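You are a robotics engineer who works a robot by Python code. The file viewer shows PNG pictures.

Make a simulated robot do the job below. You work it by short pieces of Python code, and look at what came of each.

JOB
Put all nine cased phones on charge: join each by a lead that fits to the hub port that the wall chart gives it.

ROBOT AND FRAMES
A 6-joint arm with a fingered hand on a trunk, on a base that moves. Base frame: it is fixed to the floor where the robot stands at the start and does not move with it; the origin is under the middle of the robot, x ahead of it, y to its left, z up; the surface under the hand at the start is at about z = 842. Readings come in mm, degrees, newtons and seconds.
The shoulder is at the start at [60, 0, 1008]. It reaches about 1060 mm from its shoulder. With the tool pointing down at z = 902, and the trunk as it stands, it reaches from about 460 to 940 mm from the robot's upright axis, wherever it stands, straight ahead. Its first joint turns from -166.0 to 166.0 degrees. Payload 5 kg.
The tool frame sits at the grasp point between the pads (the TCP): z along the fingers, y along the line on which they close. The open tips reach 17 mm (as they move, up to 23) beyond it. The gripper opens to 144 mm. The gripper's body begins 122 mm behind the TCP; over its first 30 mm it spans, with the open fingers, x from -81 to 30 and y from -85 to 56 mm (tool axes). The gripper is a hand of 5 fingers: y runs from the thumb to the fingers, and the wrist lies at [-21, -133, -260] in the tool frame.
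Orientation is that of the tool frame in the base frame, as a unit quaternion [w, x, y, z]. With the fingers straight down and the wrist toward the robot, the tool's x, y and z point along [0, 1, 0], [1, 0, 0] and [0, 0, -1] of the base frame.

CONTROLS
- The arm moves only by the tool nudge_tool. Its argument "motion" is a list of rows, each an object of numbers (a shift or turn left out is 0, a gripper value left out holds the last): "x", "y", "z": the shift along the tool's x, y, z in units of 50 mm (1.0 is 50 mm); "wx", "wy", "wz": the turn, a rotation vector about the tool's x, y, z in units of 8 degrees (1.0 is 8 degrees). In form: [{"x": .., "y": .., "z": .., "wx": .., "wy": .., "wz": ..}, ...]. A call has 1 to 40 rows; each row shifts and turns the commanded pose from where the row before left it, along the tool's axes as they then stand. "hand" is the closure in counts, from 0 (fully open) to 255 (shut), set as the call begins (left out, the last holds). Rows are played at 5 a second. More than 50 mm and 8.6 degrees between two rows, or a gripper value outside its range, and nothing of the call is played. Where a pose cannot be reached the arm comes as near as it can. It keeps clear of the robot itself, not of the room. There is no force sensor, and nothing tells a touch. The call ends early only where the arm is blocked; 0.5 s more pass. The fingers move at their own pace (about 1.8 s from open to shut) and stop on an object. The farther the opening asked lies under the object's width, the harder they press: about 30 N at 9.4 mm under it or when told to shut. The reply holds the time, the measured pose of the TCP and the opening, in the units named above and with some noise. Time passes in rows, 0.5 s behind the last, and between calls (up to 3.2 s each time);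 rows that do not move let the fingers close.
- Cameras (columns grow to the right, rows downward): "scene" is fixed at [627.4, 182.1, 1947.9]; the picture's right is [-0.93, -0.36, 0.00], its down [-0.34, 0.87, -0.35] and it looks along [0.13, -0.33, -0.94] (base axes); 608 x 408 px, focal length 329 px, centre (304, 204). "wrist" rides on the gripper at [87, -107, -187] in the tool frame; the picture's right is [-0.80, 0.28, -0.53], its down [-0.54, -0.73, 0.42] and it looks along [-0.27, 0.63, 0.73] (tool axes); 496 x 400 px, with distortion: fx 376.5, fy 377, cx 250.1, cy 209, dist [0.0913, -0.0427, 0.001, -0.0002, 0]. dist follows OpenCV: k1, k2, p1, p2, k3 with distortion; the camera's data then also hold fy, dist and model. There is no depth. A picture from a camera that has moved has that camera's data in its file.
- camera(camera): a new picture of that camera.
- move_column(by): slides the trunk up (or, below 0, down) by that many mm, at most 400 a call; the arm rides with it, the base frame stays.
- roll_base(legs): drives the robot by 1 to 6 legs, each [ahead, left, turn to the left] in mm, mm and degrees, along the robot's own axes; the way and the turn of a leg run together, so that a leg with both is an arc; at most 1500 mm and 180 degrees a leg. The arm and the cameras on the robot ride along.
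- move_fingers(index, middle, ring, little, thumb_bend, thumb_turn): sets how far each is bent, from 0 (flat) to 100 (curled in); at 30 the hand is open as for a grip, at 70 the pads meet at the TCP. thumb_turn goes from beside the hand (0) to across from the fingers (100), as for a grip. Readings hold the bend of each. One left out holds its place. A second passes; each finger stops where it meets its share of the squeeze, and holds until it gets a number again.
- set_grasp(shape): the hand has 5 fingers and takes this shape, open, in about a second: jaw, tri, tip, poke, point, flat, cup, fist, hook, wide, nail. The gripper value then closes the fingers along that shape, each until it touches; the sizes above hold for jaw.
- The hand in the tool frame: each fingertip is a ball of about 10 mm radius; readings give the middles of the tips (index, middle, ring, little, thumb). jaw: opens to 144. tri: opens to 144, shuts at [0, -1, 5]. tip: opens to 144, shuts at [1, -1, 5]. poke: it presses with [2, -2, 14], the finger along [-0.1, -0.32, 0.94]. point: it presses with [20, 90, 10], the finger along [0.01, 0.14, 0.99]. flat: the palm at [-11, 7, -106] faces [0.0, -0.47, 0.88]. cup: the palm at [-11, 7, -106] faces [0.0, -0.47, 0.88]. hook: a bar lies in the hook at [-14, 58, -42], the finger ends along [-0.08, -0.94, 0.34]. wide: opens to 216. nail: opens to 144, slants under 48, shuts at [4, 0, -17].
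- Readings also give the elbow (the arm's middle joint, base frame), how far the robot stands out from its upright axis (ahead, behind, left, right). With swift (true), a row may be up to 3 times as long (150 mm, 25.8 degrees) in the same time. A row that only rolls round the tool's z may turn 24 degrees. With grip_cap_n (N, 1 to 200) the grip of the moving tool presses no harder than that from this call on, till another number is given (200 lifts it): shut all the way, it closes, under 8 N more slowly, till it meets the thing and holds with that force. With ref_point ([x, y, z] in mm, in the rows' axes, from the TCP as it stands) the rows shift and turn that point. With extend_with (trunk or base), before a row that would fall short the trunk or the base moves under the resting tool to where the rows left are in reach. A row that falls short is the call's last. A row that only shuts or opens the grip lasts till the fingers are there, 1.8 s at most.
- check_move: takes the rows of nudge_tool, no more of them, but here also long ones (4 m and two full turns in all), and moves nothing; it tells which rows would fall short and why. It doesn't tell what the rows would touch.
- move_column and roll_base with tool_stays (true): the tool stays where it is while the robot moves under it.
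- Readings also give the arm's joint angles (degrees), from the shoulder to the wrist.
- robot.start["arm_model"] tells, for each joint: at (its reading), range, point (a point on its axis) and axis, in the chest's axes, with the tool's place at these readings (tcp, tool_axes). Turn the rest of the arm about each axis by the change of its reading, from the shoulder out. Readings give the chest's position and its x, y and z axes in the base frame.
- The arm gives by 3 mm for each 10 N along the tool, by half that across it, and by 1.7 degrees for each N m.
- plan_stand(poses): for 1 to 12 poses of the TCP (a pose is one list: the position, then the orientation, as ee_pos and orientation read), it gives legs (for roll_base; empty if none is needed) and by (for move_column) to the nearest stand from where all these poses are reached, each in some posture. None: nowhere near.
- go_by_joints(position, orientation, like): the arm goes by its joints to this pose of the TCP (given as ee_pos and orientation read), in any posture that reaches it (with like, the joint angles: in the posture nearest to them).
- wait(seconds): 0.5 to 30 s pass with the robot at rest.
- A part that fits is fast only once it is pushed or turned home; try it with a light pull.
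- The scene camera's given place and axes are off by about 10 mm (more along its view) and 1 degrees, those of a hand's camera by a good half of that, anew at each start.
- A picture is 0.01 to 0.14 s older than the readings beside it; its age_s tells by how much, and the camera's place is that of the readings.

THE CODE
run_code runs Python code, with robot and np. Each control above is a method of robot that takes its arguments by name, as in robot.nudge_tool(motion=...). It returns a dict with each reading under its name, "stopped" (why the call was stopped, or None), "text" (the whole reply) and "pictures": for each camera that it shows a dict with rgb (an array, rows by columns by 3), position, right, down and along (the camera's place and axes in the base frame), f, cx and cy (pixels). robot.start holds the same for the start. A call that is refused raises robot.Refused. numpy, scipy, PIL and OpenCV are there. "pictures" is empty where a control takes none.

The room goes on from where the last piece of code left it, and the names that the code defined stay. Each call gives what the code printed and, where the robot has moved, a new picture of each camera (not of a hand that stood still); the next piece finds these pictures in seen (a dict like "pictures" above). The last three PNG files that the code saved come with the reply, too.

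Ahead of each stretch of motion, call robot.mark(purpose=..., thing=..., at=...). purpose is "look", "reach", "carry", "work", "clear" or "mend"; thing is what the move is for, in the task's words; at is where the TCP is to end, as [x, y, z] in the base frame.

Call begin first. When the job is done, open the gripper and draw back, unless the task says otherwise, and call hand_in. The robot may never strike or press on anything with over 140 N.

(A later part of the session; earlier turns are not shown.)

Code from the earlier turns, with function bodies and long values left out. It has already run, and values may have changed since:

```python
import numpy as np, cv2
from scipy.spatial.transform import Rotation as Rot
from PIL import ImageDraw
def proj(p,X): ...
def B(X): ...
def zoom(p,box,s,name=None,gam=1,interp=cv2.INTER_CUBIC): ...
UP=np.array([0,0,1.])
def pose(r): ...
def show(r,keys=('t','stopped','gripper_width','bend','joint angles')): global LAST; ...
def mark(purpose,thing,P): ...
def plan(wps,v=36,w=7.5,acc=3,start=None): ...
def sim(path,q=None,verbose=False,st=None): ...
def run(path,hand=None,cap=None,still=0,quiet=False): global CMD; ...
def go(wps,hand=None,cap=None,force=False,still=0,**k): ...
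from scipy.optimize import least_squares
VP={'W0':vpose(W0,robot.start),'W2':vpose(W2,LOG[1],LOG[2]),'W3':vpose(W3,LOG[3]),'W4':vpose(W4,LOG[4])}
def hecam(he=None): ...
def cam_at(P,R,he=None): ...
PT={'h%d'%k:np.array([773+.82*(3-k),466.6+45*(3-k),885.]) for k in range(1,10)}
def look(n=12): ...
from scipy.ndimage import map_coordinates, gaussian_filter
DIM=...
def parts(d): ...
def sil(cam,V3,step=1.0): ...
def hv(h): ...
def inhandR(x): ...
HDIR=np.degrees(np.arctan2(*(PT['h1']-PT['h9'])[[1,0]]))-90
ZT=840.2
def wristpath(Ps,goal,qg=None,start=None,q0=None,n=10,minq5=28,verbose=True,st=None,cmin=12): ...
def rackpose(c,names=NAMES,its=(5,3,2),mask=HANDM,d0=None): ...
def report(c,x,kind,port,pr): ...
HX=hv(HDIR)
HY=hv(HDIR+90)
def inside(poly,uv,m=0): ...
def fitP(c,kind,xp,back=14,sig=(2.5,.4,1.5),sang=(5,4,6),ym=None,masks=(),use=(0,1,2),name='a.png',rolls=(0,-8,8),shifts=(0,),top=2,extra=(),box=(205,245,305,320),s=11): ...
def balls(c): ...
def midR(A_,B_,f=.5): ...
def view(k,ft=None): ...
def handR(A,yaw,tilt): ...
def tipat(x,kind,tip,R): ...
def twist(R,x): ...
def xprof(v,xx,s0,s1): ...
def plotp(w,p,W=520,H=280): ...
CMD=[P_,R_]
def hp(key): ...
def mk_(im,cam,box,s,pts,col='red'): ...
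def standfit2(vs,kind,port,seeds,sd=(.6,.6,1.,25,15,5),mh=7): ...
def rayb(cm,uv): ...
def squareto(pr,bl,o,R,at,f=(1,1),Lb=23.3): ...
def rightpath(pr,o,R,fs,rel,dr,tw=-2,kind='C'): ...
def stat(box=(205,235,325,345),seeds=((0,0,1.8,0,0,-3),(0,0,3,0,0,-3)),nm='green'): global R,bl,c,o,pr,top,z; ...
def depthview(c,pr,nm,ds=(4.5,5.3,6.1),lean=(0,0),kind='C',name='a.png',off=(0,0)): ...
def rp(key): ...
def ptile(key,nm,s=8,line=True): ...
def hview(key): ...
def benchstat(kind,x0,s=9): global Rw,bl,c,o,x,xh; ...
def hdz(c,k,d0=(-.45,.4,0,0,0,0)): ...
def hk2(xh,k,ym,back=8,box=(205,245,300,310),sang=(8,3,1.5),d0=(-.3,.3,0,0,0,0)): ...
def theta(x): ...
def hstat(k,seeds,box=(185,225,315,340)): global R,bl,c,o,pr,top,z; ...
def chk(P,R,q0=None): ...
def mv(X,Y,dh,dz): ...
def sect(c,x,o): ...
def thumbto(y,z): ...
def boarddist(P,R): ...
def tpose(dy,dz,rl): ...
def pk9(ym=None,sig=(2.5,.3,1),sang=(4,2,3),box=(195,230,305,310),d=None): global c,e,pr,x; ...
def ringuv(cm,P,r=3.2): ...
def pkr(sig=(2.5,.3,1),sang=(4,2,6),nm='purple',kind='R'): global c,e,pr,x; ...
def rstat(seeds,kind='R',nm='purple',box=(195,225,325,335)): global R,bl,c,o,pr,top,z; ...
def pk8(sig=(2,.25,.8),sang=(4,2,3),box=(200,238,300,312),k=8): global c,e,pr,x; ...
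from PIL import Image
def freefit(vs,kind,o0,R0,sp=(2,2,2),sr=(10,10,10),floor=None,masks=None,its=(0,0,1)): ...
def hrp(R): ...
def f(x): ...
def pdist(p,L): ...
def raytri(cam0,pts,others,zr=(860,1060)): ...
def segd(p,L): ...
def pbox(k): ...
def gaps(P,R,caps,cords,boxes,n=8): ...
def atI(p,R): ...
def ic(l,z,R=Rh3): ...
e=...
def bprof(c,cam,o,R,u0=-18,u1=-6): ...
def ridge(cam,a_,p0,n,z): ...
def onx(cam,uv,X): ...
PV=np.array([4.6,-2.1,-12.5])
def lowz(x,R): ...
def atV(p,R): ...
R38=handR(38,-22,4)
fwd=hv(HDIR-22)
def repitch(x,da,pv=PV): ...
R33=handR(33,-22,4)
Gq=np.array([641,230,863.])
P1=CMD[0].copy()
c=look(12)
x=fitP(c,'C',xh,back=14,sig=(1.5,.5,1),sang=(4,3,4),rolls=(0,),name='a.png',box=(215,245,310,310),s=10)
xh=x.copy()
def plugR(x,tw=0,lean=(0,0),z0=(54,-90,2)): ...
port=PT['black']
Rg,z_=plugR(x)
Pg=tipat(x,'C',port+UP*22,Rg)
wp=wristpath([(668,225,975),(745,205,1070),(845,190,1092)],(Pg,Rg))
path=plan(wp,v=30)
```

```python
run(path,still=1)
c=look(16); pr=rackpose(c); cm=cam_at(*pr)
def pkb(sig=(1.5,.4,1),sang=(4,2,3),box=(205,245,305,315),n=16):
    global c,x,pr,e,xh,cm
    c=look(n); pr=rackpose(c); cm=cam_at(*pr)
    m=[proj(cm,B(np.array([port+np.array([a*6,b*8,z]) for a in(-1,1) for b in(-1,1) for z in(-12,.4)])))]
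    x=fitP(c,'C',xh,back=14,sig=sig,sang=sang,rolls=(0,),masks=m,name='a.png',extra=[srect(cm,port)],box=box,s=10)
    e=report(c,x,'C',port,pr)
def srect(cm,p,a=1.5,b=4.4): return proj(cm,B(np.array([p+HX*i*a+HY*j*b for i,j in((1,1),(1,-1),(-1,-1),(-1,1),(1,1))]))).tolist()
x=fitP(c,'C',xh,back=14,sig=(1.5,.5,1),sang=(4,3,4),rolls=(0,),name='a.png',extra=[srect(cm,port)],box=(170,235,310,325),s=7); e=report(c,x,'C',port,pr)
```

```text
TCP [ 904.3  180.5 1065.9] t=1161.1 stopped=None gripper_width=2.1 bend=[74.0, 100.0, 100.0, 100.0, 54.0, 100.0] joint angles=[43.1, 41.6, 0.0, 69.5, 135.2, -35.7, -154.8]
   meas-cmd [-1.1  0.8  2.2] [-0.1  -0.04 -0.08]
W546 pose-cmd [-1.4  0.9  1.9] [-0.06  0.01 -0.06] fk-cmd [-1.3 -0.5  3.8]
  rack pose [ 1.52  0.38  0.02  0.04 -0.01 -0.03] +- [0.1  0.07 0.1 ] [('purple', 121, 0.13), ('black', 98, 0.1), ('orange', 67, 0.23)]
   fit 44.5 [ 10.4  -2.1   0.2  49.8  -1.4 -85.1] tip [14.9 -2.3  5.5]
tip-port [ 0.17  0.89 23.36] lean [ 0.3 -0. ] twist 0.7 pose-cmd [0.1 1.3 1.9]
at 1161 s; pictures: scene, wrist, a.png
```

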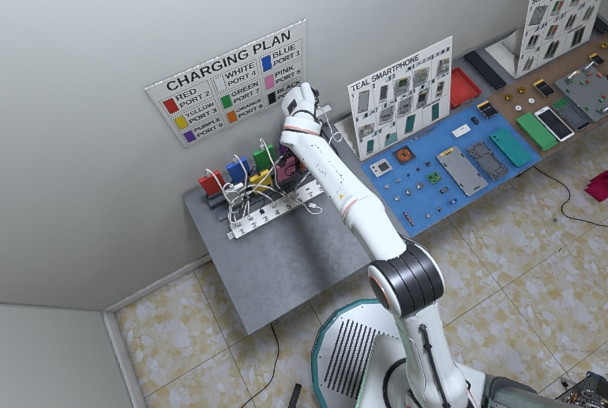

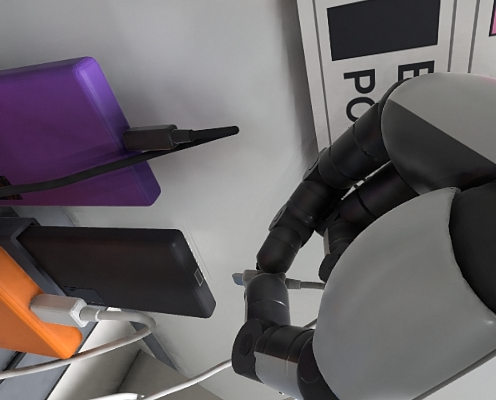

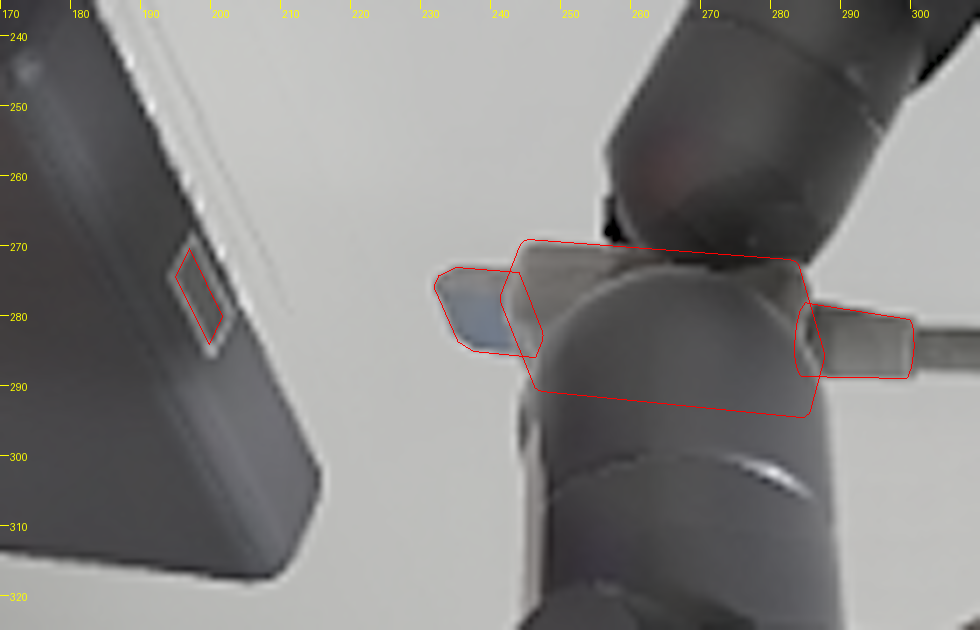

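```python
xh=x.copy(); Rg,z_=plugR(x); print(z_)
mark('work','USB-C plug into the black phone',tipat(x,'C',port-UP*6.9,Rg))
Pg=tipat(x,'C',port+UP*3,Rg)-np.array([0.1,1.3,2.6])
go([(Pg,Rg)],v=6,force=True,still=1)
pkb(box=(210,250,290,305))
```

```text
[ 49.8 -85.1   1.4]
  sim: rows 6 err 0.0 jump 1 margin 17 q5 35..35 clear 24 ('knuckle', 'wall') q [  43.   44.    0.   70.  132.  -35. -151.]
TCP [ 903.4  177.7 1045.7] t=1163.4 stopped=None gripper_width=2.0 bend=[74.0, 100.0, 100.0, 100.0, 54.0, 100.0] joint angles=[43.1, 43.0, 0.0, 70.1, 132.0, -34.8, -151.4]
   meas-cmd [-1.8 -1.1  3.1] [-0.12 -0.2   0.3 ]
W547 pose-cmd [-1.7 -0.3  2.3] [-0.06 -0.23  0.27] fk-cmd [-0.7 -0.8  4.5]
  rack pose [ 2.11  0.24 -0.06  0.02 -0.02 -0.03] +- [0.08 0.06 0.11] [('purple', 139, 0.08), ('black', 78, 0.1), ('orange', 91, 0.16)]
   fit 38.1 [ 10.   -1.8   0.6  51.8  -0.4 -85.6] tip [14.3 -1.9  6. ]
tip-port [ 0.84 -2.08  2.59] lean [ 1.4 -1.9] twist 0.7 pose-cmd [ 0.5 -0.   2.2]
at 1163 s; pictures: scene, wrist, a.png
```

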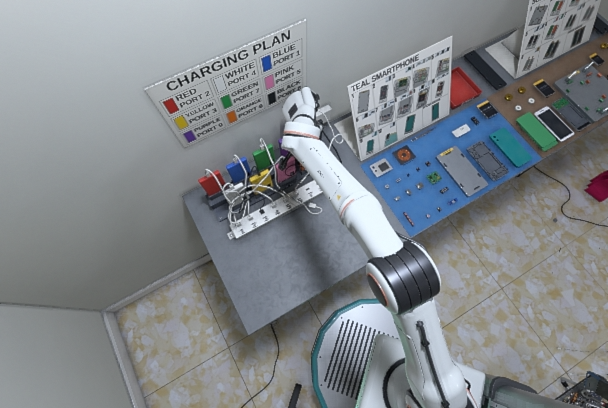

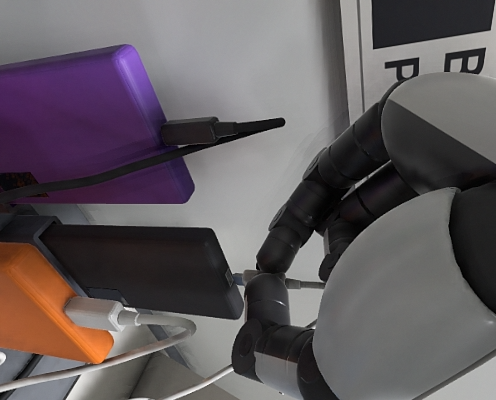

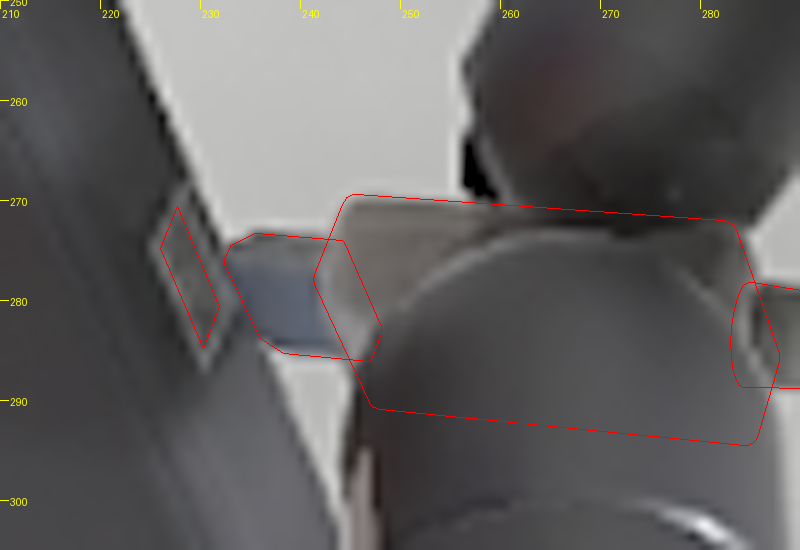

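```python
print(balls(c).round(1),np.array(c['ft'])[[0,4]].round(1))
xh=(x+xh)/2; Pg=CMD[0]+[-.6,1.7,0]
run([(Pg+[0,.6,0],Rg),(Pg,Rg),(Pg-UP*1.2,Rg),(Pg-UP*2.4,Rg),(Pg-UP*3.6,Rg),(Pg-UP*4.4,Rg)],still=1)
pkb(box=(215,255,275,300)); zoom(c,(220,260,260,295),20,'b.png',gam=.6)
```

```text
[[  5.1   7.8 -15.1]
 [  5.4 -14.9 -18.3]] [[  5.5   9.  -15.1]
 [  4.5 -15.  -18.3]]
TCP [ 904.3  181.2 1041.7] t=1165.3 stopped=None gripper_width=2.1 bend=[75.0, 100.0, 100.0, 100.0, 54.0, 100.0] joint angles=[43.0, 43.1, 0.0, 70.5, 131.2, -34.6, -150.6]
   meas-cmd [-0.2  0.7  3.5] [-0.12 -0.2   0.3 ]
W548 pose-cmd [-1.1  0.3  3.3] [-0.09 -0.21  0.26] fk-cmd [-0.9 -1.4  4.9]
  rack pose [ 1.48 -0.04 -0.29  0.05 -0.05 -0.02] +- [0.08 0.06 0.11] [('purple', 143, 0.11), ('black', 75, 0.12), ('orange', 97, 0.15)]
   fit 31.7 [  9.6  -1.8   0.1  53.   -0.7 -86.1] tip [13.7 -1.9  5.6]
tip-port [ 0.14 -0.23 -0.38] lean [ 1.1 -3.1] twist 1.2 pose-cmd [0.4 0.3 3. ]
at 1165 s; pictures: scene, wrist, a.png, b.png
```

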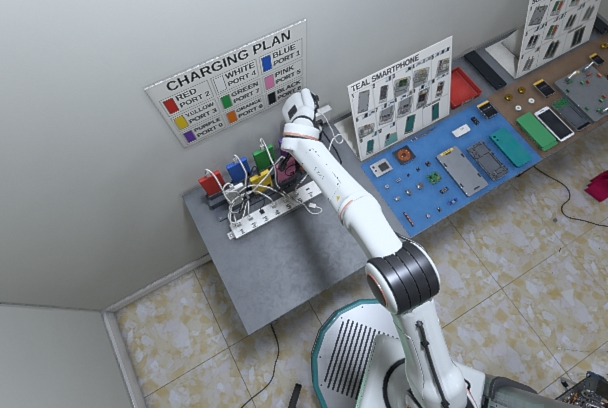

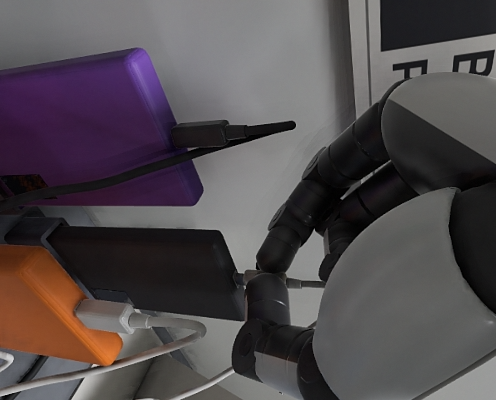

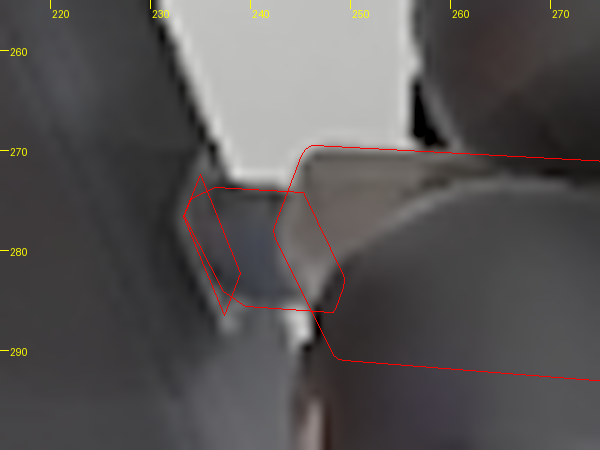

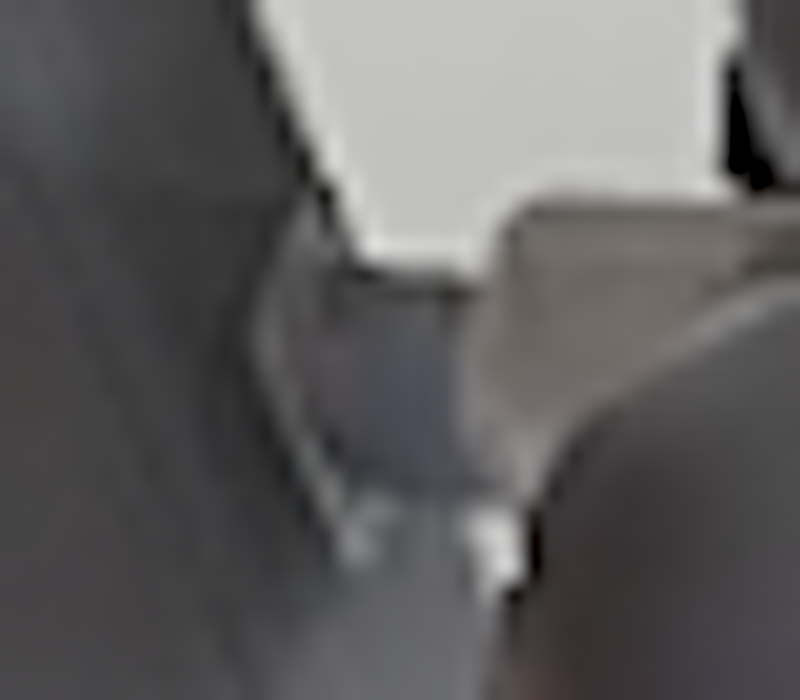

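```python
xh=x.copy(); tp=CMD[0]+CMD[1]@(x[:3]+inhandR(x)[:,0]*6.9); Rg,z_=plugR(x); Rg=midR(CMD[1],Rg,.8); print(z_)
R0_=CMD[1].copy()
run([(tipat(x,'C',tp-UP*z,midR(R0_,Rg,f_)),midR(R0_,Rg,f_)) for z,f_ in((.3,.4),(.8,.8),(1.4,1),(2,1),(2.6,1))],cap=22,still=1)
pkb(box=(215,255,305,305)); zoom(c,(220,260,260,295),20,'b.png',gam=.6)
```

```text
[ 53.  -86.1   0.7]
TCP [ 903.5  180.4 1039.1] t=1166.7 stopped=None gripper_width=1.6 bend=[75.0, 100.0, 100.0, 100.0, 55.0, 100.0] joint angles=[43.6, 43.9, 0.0, 68.2, 138.3, -35.7, -155.3]
   meas-cmd [-1.1  0.5  3.8] [-0.06  0.19  0.13]
W549 pose-cmd [-0.8  0.5  4.4] [-0.02  0.12  0.18] fk-cmd [-0.5 -0.8  5.7]
  rack pose [ 1.11  0.11 -0.37  0.03 -0.02 -0.01] +- [0.08 0.06 0.12] [('purple', 138, 0.11), ('black', 71, 0.12), ('orange', 98, 0.15)]
   fit 29.5 [  8.3  -1.9  -0.6  52.6  -0.5 -86.4] tip [12.5 -1.9  4.9]
tip-port [-0.07 -0.47 -0.53] lean [ 0.3 -0.2] twist 0.7 pose-cmd [0.3 0.6 4.1]
at 1167 s; pictures: scene, wrist, a.png, b.png
```

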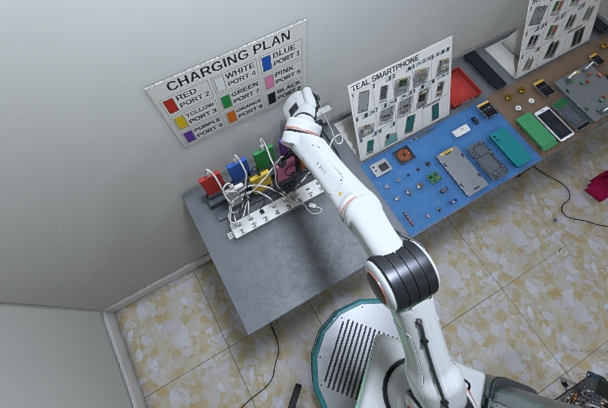

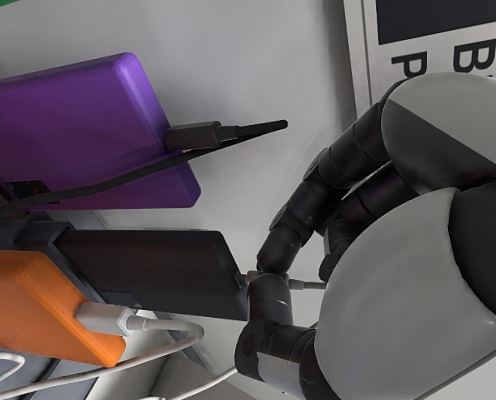

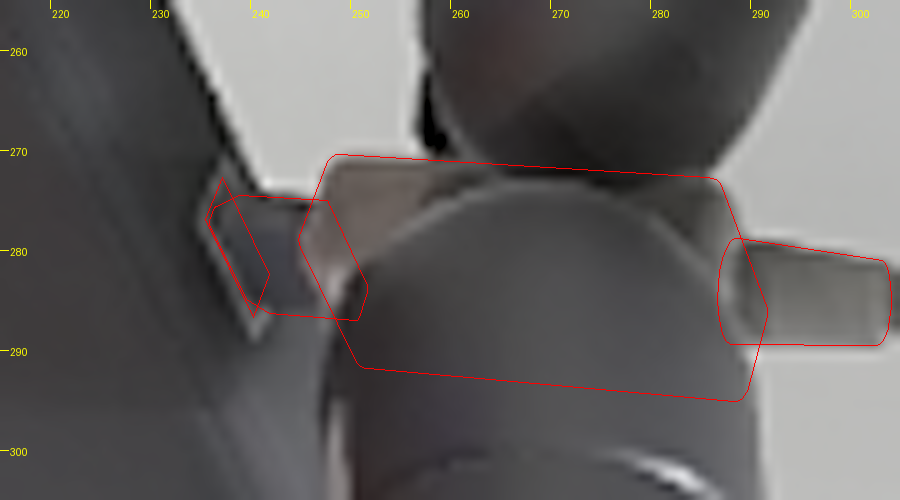

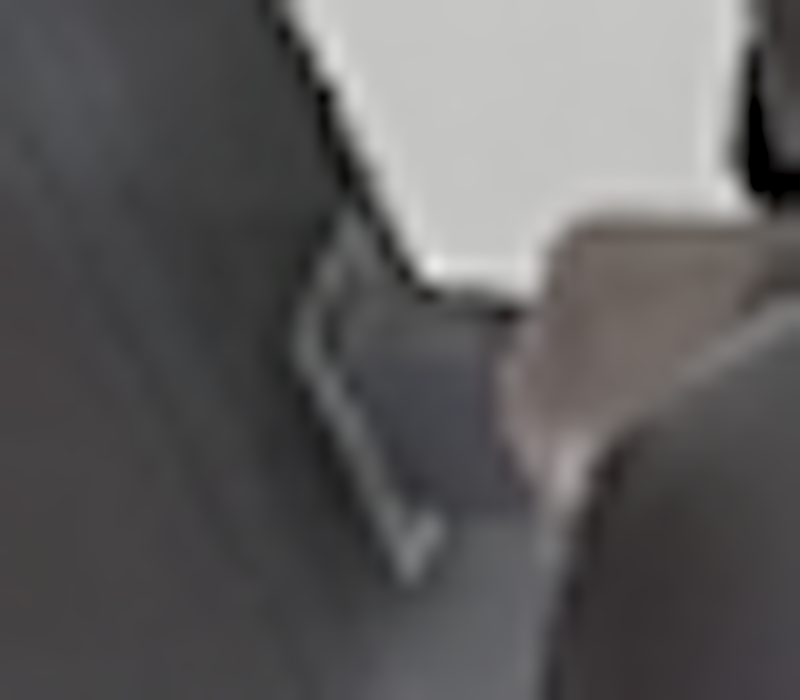

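```python
xh=x.copy(); P0=CMD[0].copy()
run([(P0+np.array(o_),Rg) for o_ in[(.5,0,0),(1.1,-.2,0),(1.5,-.2,-.3),(1.1,.3,-.6),(.9,0,-.9)]],still=1)
pkb(box=(215,255,305,305)); zoom(c,(220,260,260,295),20,'b.png',gam=.6)
```

```text
TCP [ 903.5  180.9 1038.6] t=1168.3 stopped=None gripper_width=0.4 bend=[75.0, 100.0, 100.0, 100.0, 55.0, 100.0] joint angles=[43.5, 44.0, 0.0, 68.1, 138.1, -35.7, -155.1]
   meas-cmd [-2.   1.   4.2] [-0.    0.05  0.18]
W550 pose-cmd [-1.3  0.1  4. ] [0.02 0.   0.16] fk-cmd [-0.5  0.3  6.4]
  rack pose [ 1.15  1.01  0.33  0.01 -0.   -0.04] +- [0.08 0.06 0.12] [('purple', 139, 0.11), ('black', 71, 0.24), ('orange', 98, 0.2)]
   fit 29.5 [  7.5  -2.1  -0.3  54.2  -1.4 -87.4] tip [11.5 -2.2  5.3]
tip-port [ 0.23 -0.96 -0.85] lean [-0.4 -1.8] twist 1.5 pose-cmd [-0.1  1.2  4.4]
at 1169 s; pictures: scene, wrist, a.png, b.png
```

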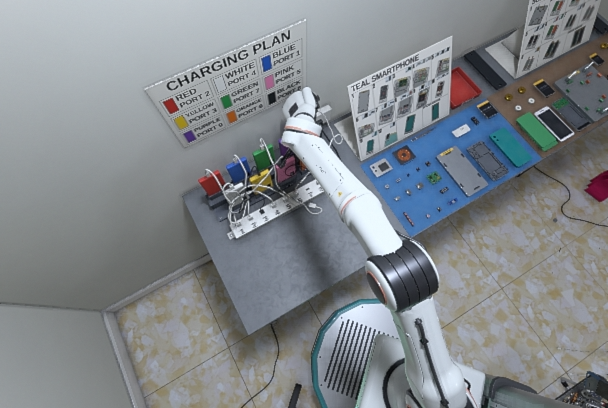

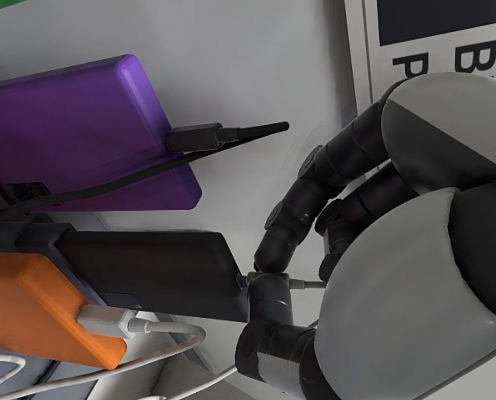

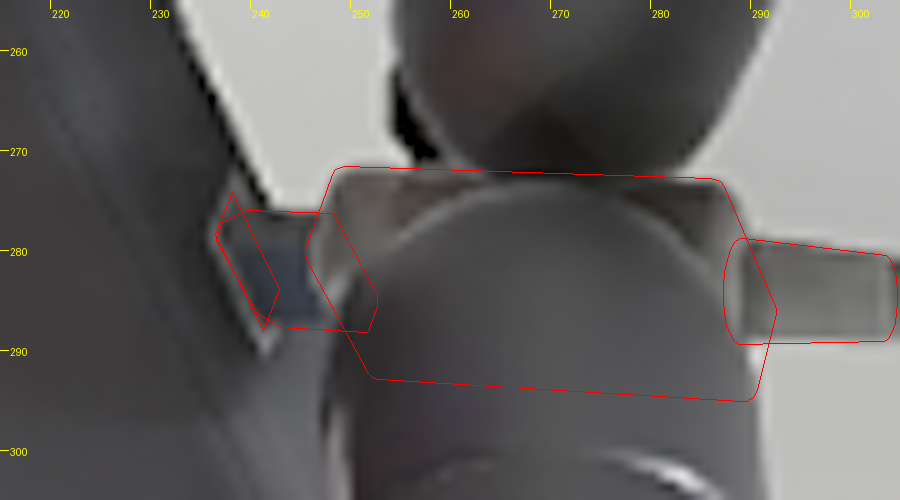

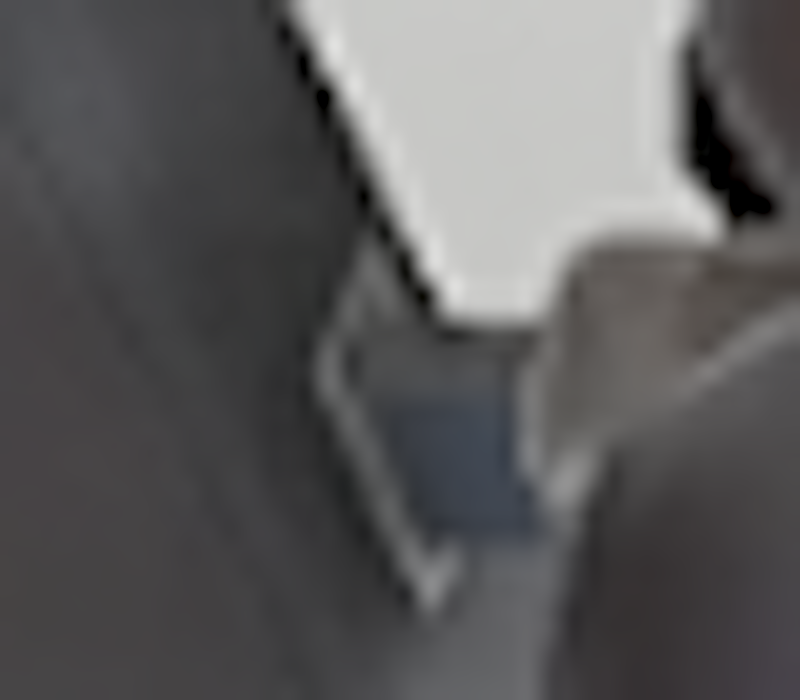

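```python
xh=x.copy(); P0=CMD[0].copy()
run([(P0+np.array(o_),Rg) for o_ in[(0,0,1),(0,0,2.2),(0,0,3)]],cap=13,still=1)
pkb(box=(215,255,305,305)); zoom(c,(220,260,260,295),20,'b.png',gam=.6); print(balls(c).round(1),np.array(c['ft'])[[0,4]].round(1))
```

```text
TCP [ 903.9  180.2 1039.1] t=1169.6 stopped=None gripper_width=0.9 bend=[75.0, 100.0, 100.0, 100.0, 55.0, 100.0] joint angles=[43.6, 43.9, 0.0, 68.1, 138.4, -35.9, -155.4]
   meas-cmd [-1.6  0.3  1.7] [-0.14  0.11  0.21]
W551 pose-cmd [-1.9 -0.4  1.8] [-0.09  0.1   0.14] fk-cmd [-1.6 -1.3  4.3]
  rack pose [ 1.47  0.8   0.31  0.03  0.   -0.02] +- [0.08 0.06 0.12] [('purple', 139, 0.11), ('black', 71, 0.1), ('orange', 97, 0.17)]
   fit 24.4 [  7.8  -1.8   0.7  48.7   1.4 -87.9] tip [12.4 -1.6  5.9]
tip-port [ 0.52 -1.34 -1.17] lean [2.  3.7] twist 2.2 pose-cmd [-0.4  0.4  2.1]
[[  5.    8.6 -15.3]
 [  5.5 -14.1 -17.1]] [[  4.9   8.9 -15.3]
 [  5.9 -14.2 -17.1]]
at 1170 s; pictures: scene, wrist, a.png, b.png
```

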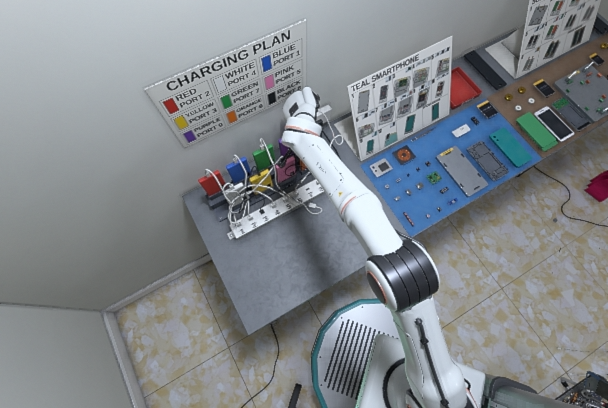

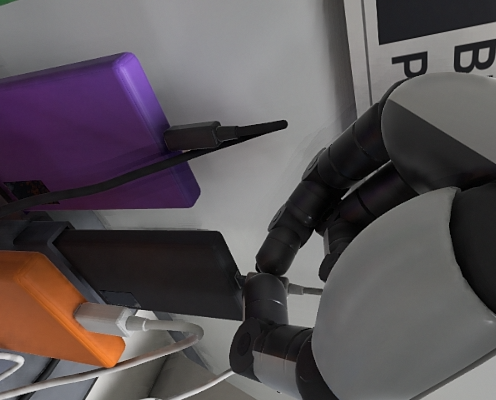

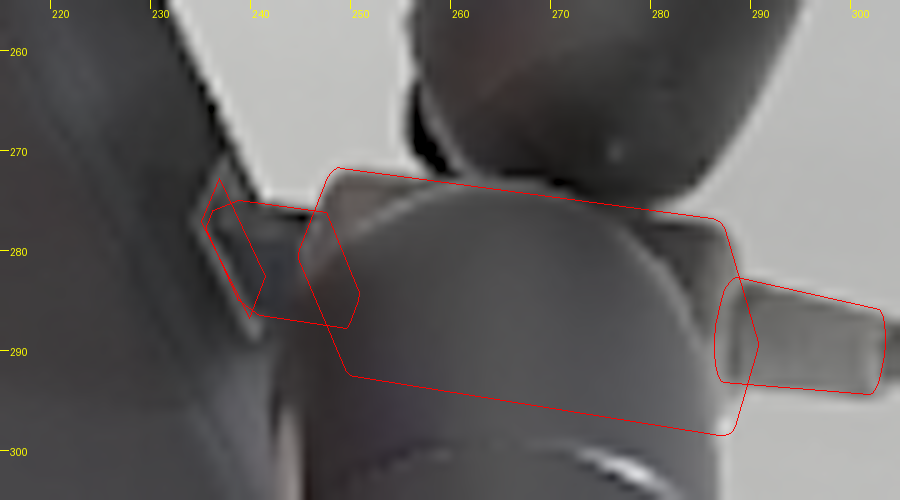

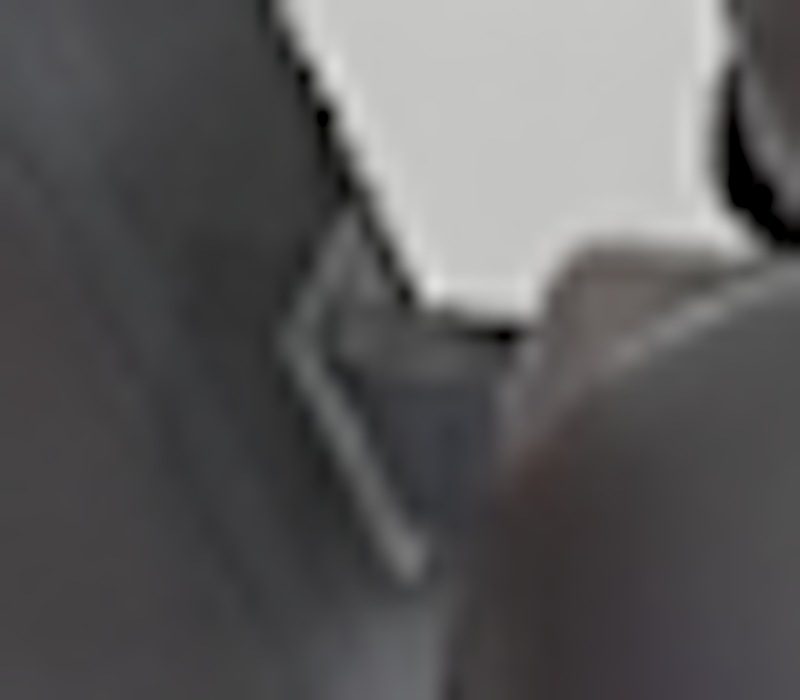

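```python
xh=x.copy(); xh[4]=0; xh[3]=48; tp=CMD[0]+CMD[1]@(xh[:3]+inhandR(xh)[:,0]*6.9); R0_=CMD[1].copy(); Rg,z_=plugR(xh); print(z_)
run([(tipat(xh,'C',tp+np.array(o_),midR(R0_,Rg,f_)),midR(R0_,Rg,f_)) for o_,f_ in(((0,.2,-.4),.5),((.3,.5,-1.2),1),((.9,.6,-2),1),((-.4,.4,-2.7),1),((.3,.4,-3.3),1))],still=1)
pkb(box=(215,255,305,305),n=10); zoom(c,(220,260,260,295),20,'b.png',gam=.6)
```

```text
[ 48.  -87.9   0. ]
TCP [ 905.8  180.5 1038.8] t=1171.1 stopped=None gripper_width=1.1 bend=[75.0, 100.0, 100.0, 100.0, 54.0, 100.0] joint angles=[41.6, 45.8, 0.0, 66.4, 132.7, -41.0, -148.8]
   meas-cmd [ 0.  -0.7  4.3] [-0.04  0.03  0.27]
W552 pose-cmd [-0.6 -0.6  4. ] [0.02 0.04 0.23] fk-cmd [-0.5 -0.5  6.1]
  rack pose [1.31 1.05 0.36 0.01 0.   0.01] +- [0.08 0.07 0.12] [('purple', 146, 0.19), ('black', 73, 0.12), ('orange', 97, 0.34)]
   fit 31.4 [  6.5  -2.2   0.4  49.4  -1.6 -89.1] tip [11.  -2.4  5.7]
tip-port [ 1.13 -1.78 -1.07] lean [-1.6 -1.5] twist 1.4 pose-cmd [0.7 0.5 4.4]
at 1171 s; pictures: scene, wrist, a.png, b.png
```

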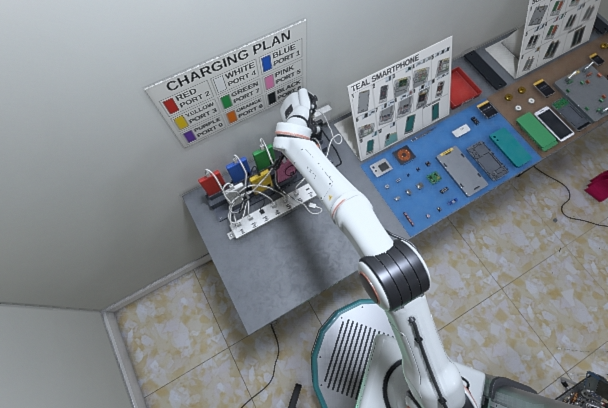

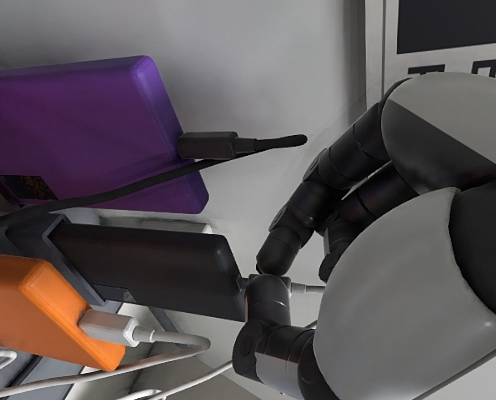

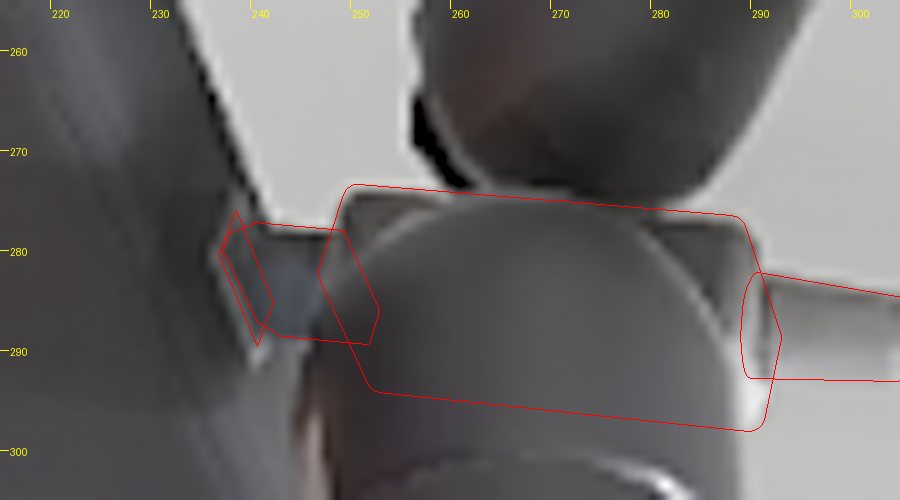

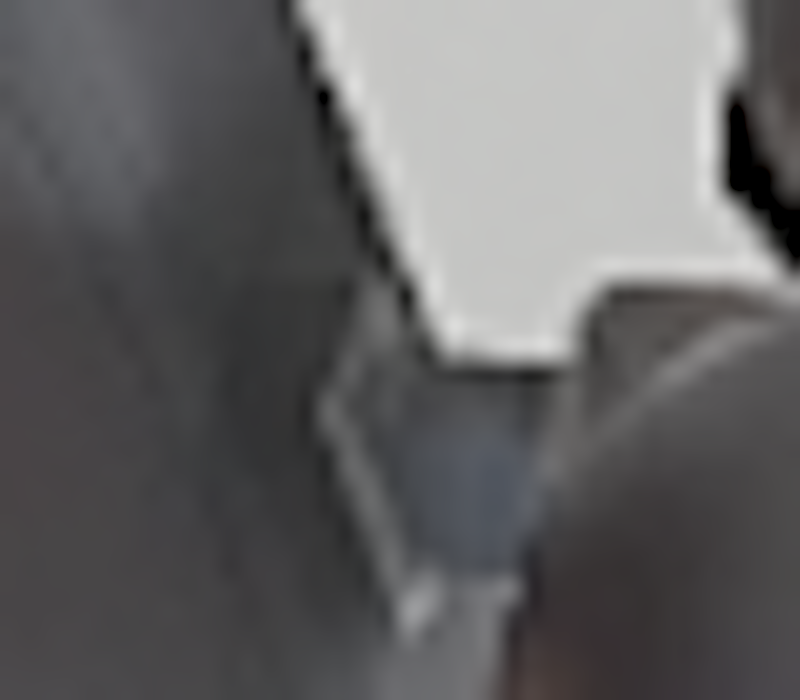

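```python
FX={'W546':[10.4,-2.1,.2,49.8,-1.4,-85.1],'W547':[10,-1.8,.6,51.8,-.4,-85.6],'W548':[9.6,-1.8,.1,53,-.7,-86.1],'W549':[8.3,-1.9,-.6,52.6,-.5,-86.4],'W550':[7.5,-2.1,-.3,54.2,-1.4,-87.4],'W551':[7.8,-1.8,.7,48.7,1.4,-87.9],'W552':[6.5,-2.2,.4,49.4,-1.6,-89.1]}
tc=hecam()
def softmask(xx,box,ss=8):
    im=Image.new('L',((box[2]-box[0])*ss,(box[3]-box[1])*ss),0); d=ImageDraw.Draw(im)
    for Vv in parts(DIM['C']):
        p=sil(tc,Vv@inhandR(xx).T+xx[:3])[5]; d.polygon([tuple(q) for q in (p-box[:2])*ss-.5],fill=255)
    return np.array(im,float)/255
def cross(g,p0,d,L=5):
    s_=np.arange(-L,L,.05); uv=p0+s_[:,None]*d-.5; v=map_coordinates(g,[uv[:,1],uv[:,0]],order=3); dv=np.abs(np.gradient(v)); i=dv[30:-30].argmax()+30; w=np.maximum(dv[i-25:i+26]-dv[i]*.5,0); return (s_[i-25:i+26]@w)/w.sum()
def edgeoff(v,xx):
    "offsets (px) of the body's front edge, the shell's and the body's upper edges from the model"
    g=v['f32'].mean(2); Pb=sil(tc,parts(DIM['C'])[0]@inhandR(xx).T+xx[:3])[5]; Ps=sil(tc,parts(DIM['C'])[1]@inhandR(xx).T+xx[:3])[5]
    def hit(Pl,p0,d):
        s_=np.arange(0,14,.02); return p0+d*s_[inside(Pl,p0+s_[:,None]*d).argmax()]
    o=proj(tc,xx[:3]); ax=o-proj(tc,xx[:3]-inhandR(xx)[:,0]*10); ax/=np.linalg.norm(ax); n=np.array([-ax[1],ax[0]]); n*=-np.sign(n[1])
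    ts=hit(Ps,o+ax*4.5+n*12,-n); tb=hit(Pb,o-ax*5+n*16,-n); hs=(ts-o)@n; hb=(tb-o)@n
    fr=hit(Pb,o+ax*9+n*(hs+hb)/2,-ax)
    return cross(g,fr,ax,3.5),cross(g,ts,n,3.5),cross(g,tb,n,3.5),ax,n
PRS={}
for k,xx in FX.items():
    v=view(k); xx=np.array(xx); v['pr']=VP[k]
    import io,contextlib
    with contextlib.redirect_stdout(io.StringIO()): PRS[k]=rackpose(v)
    a_,s_,b_,ax,n=edgeoff(v,xx); pr_=PRS[k]; tip=xx[:3]+inhandR(xx)[:,0]*6.9; rng=(tip-tc['position'])@tc['along']
    sh=(ax*a_+n*(s_+b_)/2)*rng/377; tip2=tip+tc['right']*sh[0]+tc['down']*sh[1]; los=(tip2-tc['position']); los/=np.linalg.norm(los)
    t27=tip2+los*(-2.6-tip2[1])/los[1]; e27=pr_[0]+pr_[1]@t27-port; lw=pr_[1]@los; e0=e27-lw*e27[2]/lw[2]
    print(k,np.round([a_,s_,b_],2),'y=-2.6:',e27.round(2),' z=0:',e0.round(2),'y %.1f'%(t27-los*e27[2]/lw[2])[1],'los',lw.round(2))
```

```text
W546 [-0.37  0.52 -0.23] y=-2.6: [-0.24  1.57 23.98]  z=0: [ 32.12 -42.18   0.  ] y 25.4 los [ 0.54 -0.74 -0.4 ]
W547 [-0.09  0.59 -0.11] y=-2.6: [-0.02 -0.67  3.43]  z=0: [ 4.56 -6.97  0.  ] y 1.4 los [ 0.54 -0.74 -0.4 ]
W548 [-0.2   0.59 -0.13] y=-2.6: [-0.68  1.17  0.44]  z=0: [-0.1   0.36  0.  ] y -2.1 los [ 0.54 -0.74 -0.4 ]
W549 [0.07 0.3  0.01] y=-2.6: [-0.83  0.71  0.1 ]  z=0: [-0.72  0.54  0.  ] y -2.5 los [ 0.52 -0.73 -0.44]
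W550 [-0.32  0.3   1.86] y=-2.6: [-0.26  0.76  0.08]  z=0: [-0.16  0.62  0.  ] y -2.5 los [ 0.52 -0.74 -0.43]
W551 [-0.15  0.08  0.42] y=-2.6: [-0.57  0.43 -0.02]  z=0: [-0.59  0.46  0.  ] y -2.6 los [ 0.52 -0.74 -0.44]
W552 [-0.07 -0.27 -0.2 ] y=-2.6: [ 0.95 -1.65 -0.92]  z=0: [-0.22  0.26  0.  ] y -3.7 los [ 0.48 -0.79 -0.38]
at 1171 s; pictures: none, as the robot has not moved
```

```python
t=tc
ims=[]
for k in ('W546','W547','W552'):
    v=view(k); xx=np.array(FX[k]); w,p=xprof(v,xx,3.2,4.6); ims.append(plotp(w,p,W=700,H=260)); th=np.radians(theta(xx))
    print(k,theta(xx),'model shell width',(7.3*np.cos(th)+1.5*np.sin(th)+1).round(2),'narrow',(2.5*np.sin(th)).round(2))
im=Image.new('RGB',(700,780))
for i,a in enumerate(ims): im.paste(a,(0,260*i))
im.save('a.png'); zoom(view('W546'),(225,262,260,297),24,'b.png',gam=.8)
```

```text
W546 53.4 model shell width 6.56 narrow 2.01
W547 53.8 model shell width 6.52 narrow 2.02
W552 57.9 model shell width 6.15 narrow 2.12
at 1171 s; pictures: a.png, b.png
```

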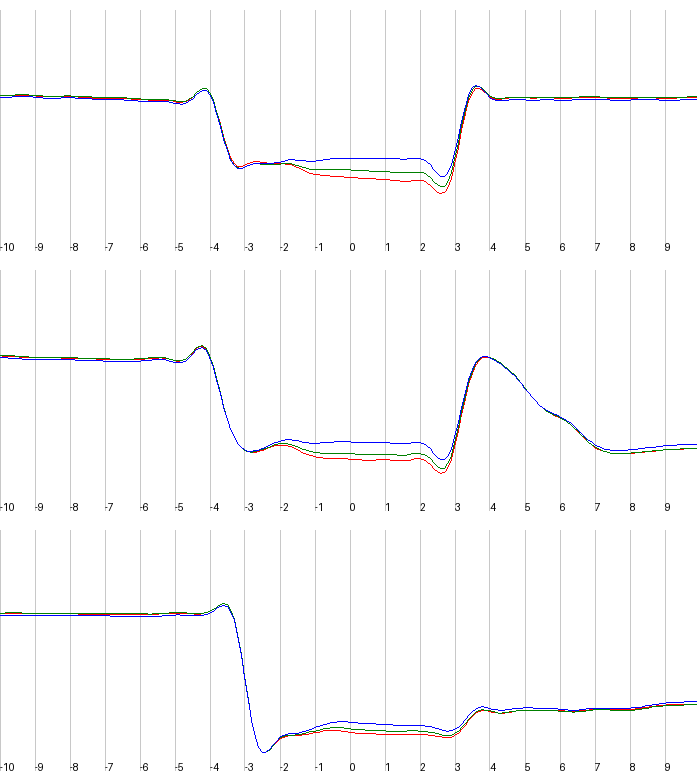

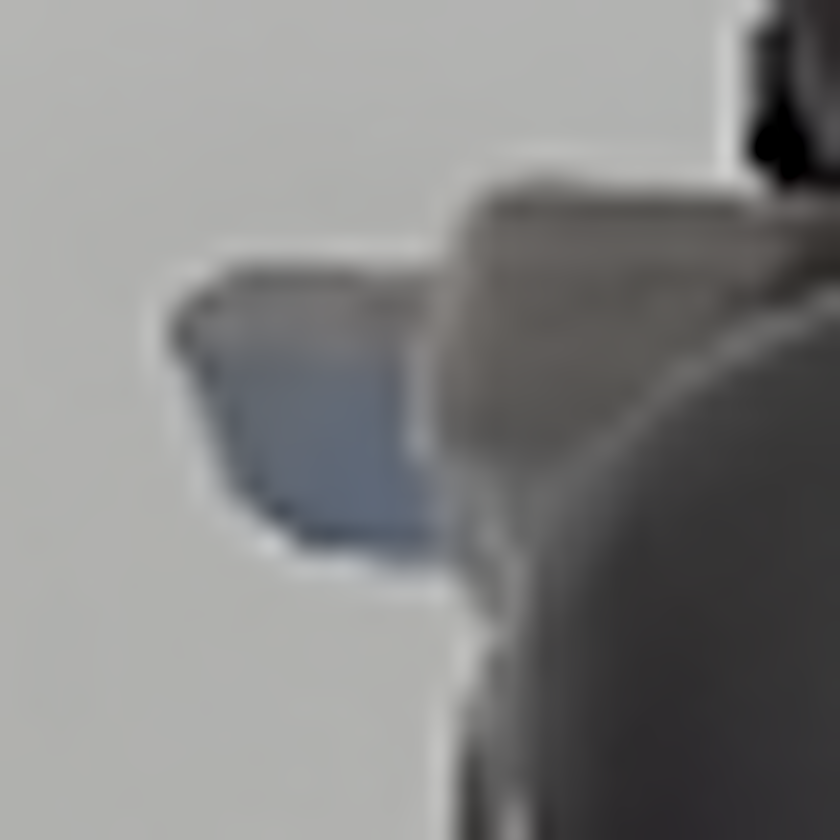

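```python
xh=x.copy(); P0=CMD[0].copy()
def pkf(n=12,y=-2.6,box=(215,255,305,305)):
    global c,x,pr,e,xh,cm
    c=look(n); pr=rackpose(c); cm=cam_at(*pr)
    m=[proj(cm,B(np.array([port+np.array([a*6,b*8,z]) for a in(-1,1) for b in(-1,1) for z in(-12,.4)])))]
    x=fitP(c,'C',xh,back=14,sig=(1.5,.4,1),sang=(4,1.5,2),rolls=(0,),masks=m,name='a.png',extra=[srect(cm,port)],box=box,s=10); xh=x.copy()
    a_,s_,b_,ax,n=edgeoff(c,x); tip=x[:3]+inhandR(x)[:,0]*6.9; rng=(tip-tc['position'])@tc['along']; s_=np.clip(s_-.25,-.6,.6); b_=np.clip(b_+.1,-.6,.6)
    sh=(ax*a_+n*(s_+b_)/2)*rng/377; tip2=tip+tc['right']*sh[0]+tc['down']*sh[1]; los=(tip2-tc['position']); los/=np.linalg.norm(los)
    t27=tip2+los*(y-tip2[1])/los[1]; e=pr[0]+pr[1]@t27-port; lw=pr[1]@los; Rw=pr[1]@inhandR(x); bl=balls(c)
    print('tip',e.round(2),' if z=0:',(e-lw*e[2]/lw[2]).round(2),'lean',(Rw[:2,0]*57.3).round(1),'lag',(pr[0]-CMD[0]).round(1),'balls y',bl[:,1].round(1),'in plug',(inhandR(x).T@(bl.mean(0)-x[:3])).round(1),np.round([a_,s_,b_],2))
    zoom(c,(222,262,262,297),20,'b.png',gam=.6)
run([(P0+np.array(o_),Rg) for o_ in[(0,0,1.5),(0,0,3),(0,0,4.2)]],still=1)
pkf()
```

```text
TCP [ 905.   181.2 1039.7] t=1172.0 stopped=None gripper_width=0.9 bend=[75.0, 100.0, 100.0, 100.0, 54.0, 100.0] joint angles=[41.7, 45.7, 0.0, 66.3, 133.1, -41.1, -149.2]
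   meas-cmd [-0.8 -0.   1. ] [0.02 0.16 0.33]
W553 pose-cmd [-0.9 -0.3  1.2] [0.02 0.18 0.3 ] fk-cmd [-0.9 -1.6  3.5]
  rack pose [ 1.34  0.19  0.15  0.01 -0.01 -0.04] +- [0.08 0.07 0.12] [('purple', 144, 0.18), ('black', 74, 0.12), ('orange', 96, 0.35)]
   fit 30.8 [  7.2  -2.1   1.   47.5  -1.  -88.9] tip [11.9 -2.2  6.1]
tip [ 0.66 -1.52 -0.35]  if z=0: [ 0.22 -0.8   0.  ] lean [-1.2  0.5] lag [ 0.5 -0.1  1.3] balls y [  8.7 -13.1] in plug [-14.4  10.   -0.6] [-0.23 -0.16 -0.23]
at 1172 s; pictures: scene, wrist, a.png, b.png
```

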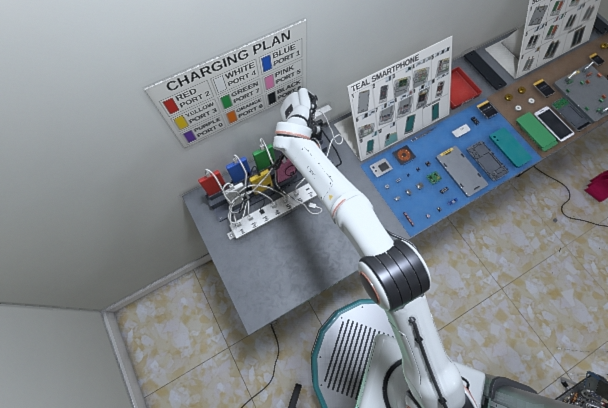

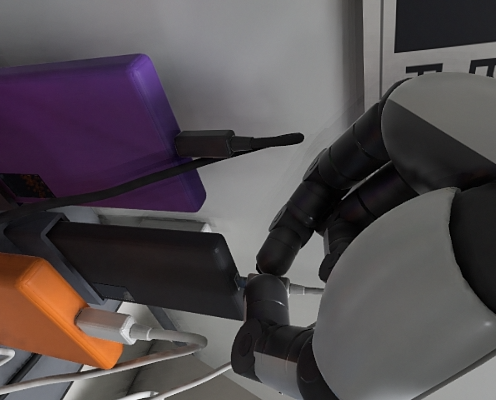

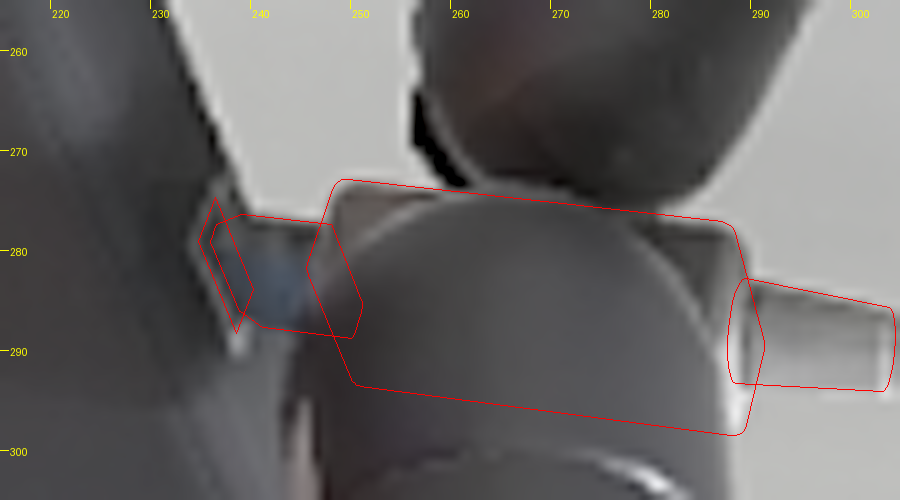

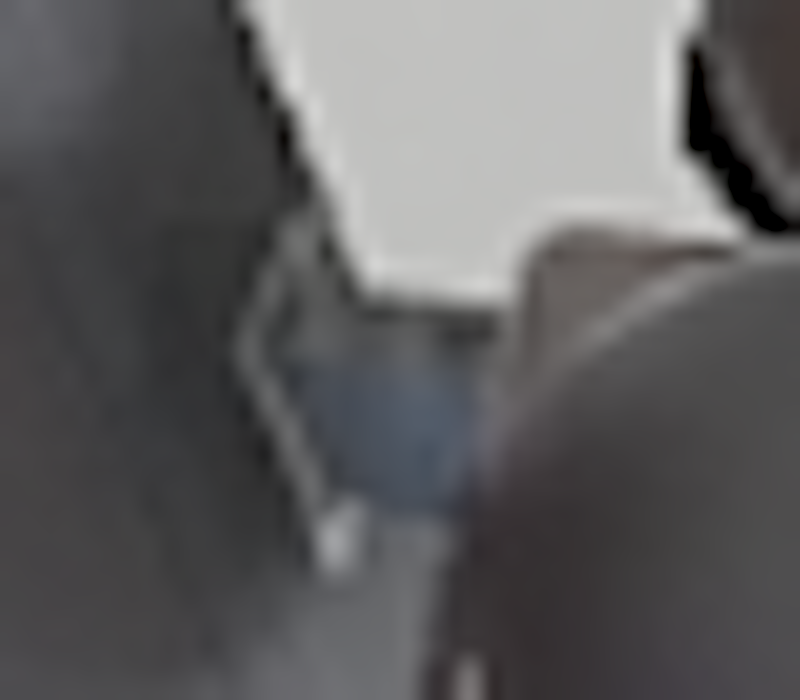

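```python
P0=CMD[0].copy()
run([(P0+np.array(o_),Rg) for o_ in[(.3,-.7,.3),(.3,-.7,-1),(.3,-.7,-2.2),(.3,-.7,-3.2),(.3,-.7,-3.8)]],still=1)
pkf(n=8)
```

```text
TCP [ 905.6  180.9 1039.3] t=1173.5 stopped=None gripper_width=0.9 bend=[75.0, 100.0, 100.0, 100.0, 54.0, 100.0] joint angles=[41.7, 45.8, 0.0, 66.4, 132.8, -41.0, -148.9]
   meas-cmd [-0.5  0.4  4.4] [-0.04  0.03  0.27]
W554 pose-cmd [-0.8 -0.1  4.4] [-0.01  0.02  0.26] fk-cmd [-1.3 -1.   5.5]
  rack pose [ 1.06  0.81 -0.05  0.03  0.   -0.  ] +- [0.08 0.07 0.12] [('purple', 146, 0.18), ('black', 74, 0.11), ('orange', 97, 0.43)]
   fit 31.7 [  6.4  -2.2   0.7  47.5  -1.6 -89.3] tip [11.  -2.4  5.8]
tip [ 0.77 -1.71 -0.3 ]  if z=0: [ 0.39 -1.09  0.  ] lean [-1.7  0.4] lag [0.2 0.7 4.4] balls y [  8.8 -13.3] in plug [-13.7  10.7  -0.6] [-0.36  0.06  0.39]
at 1174 s; pictures: scene, wrist, a.png, b.png
```

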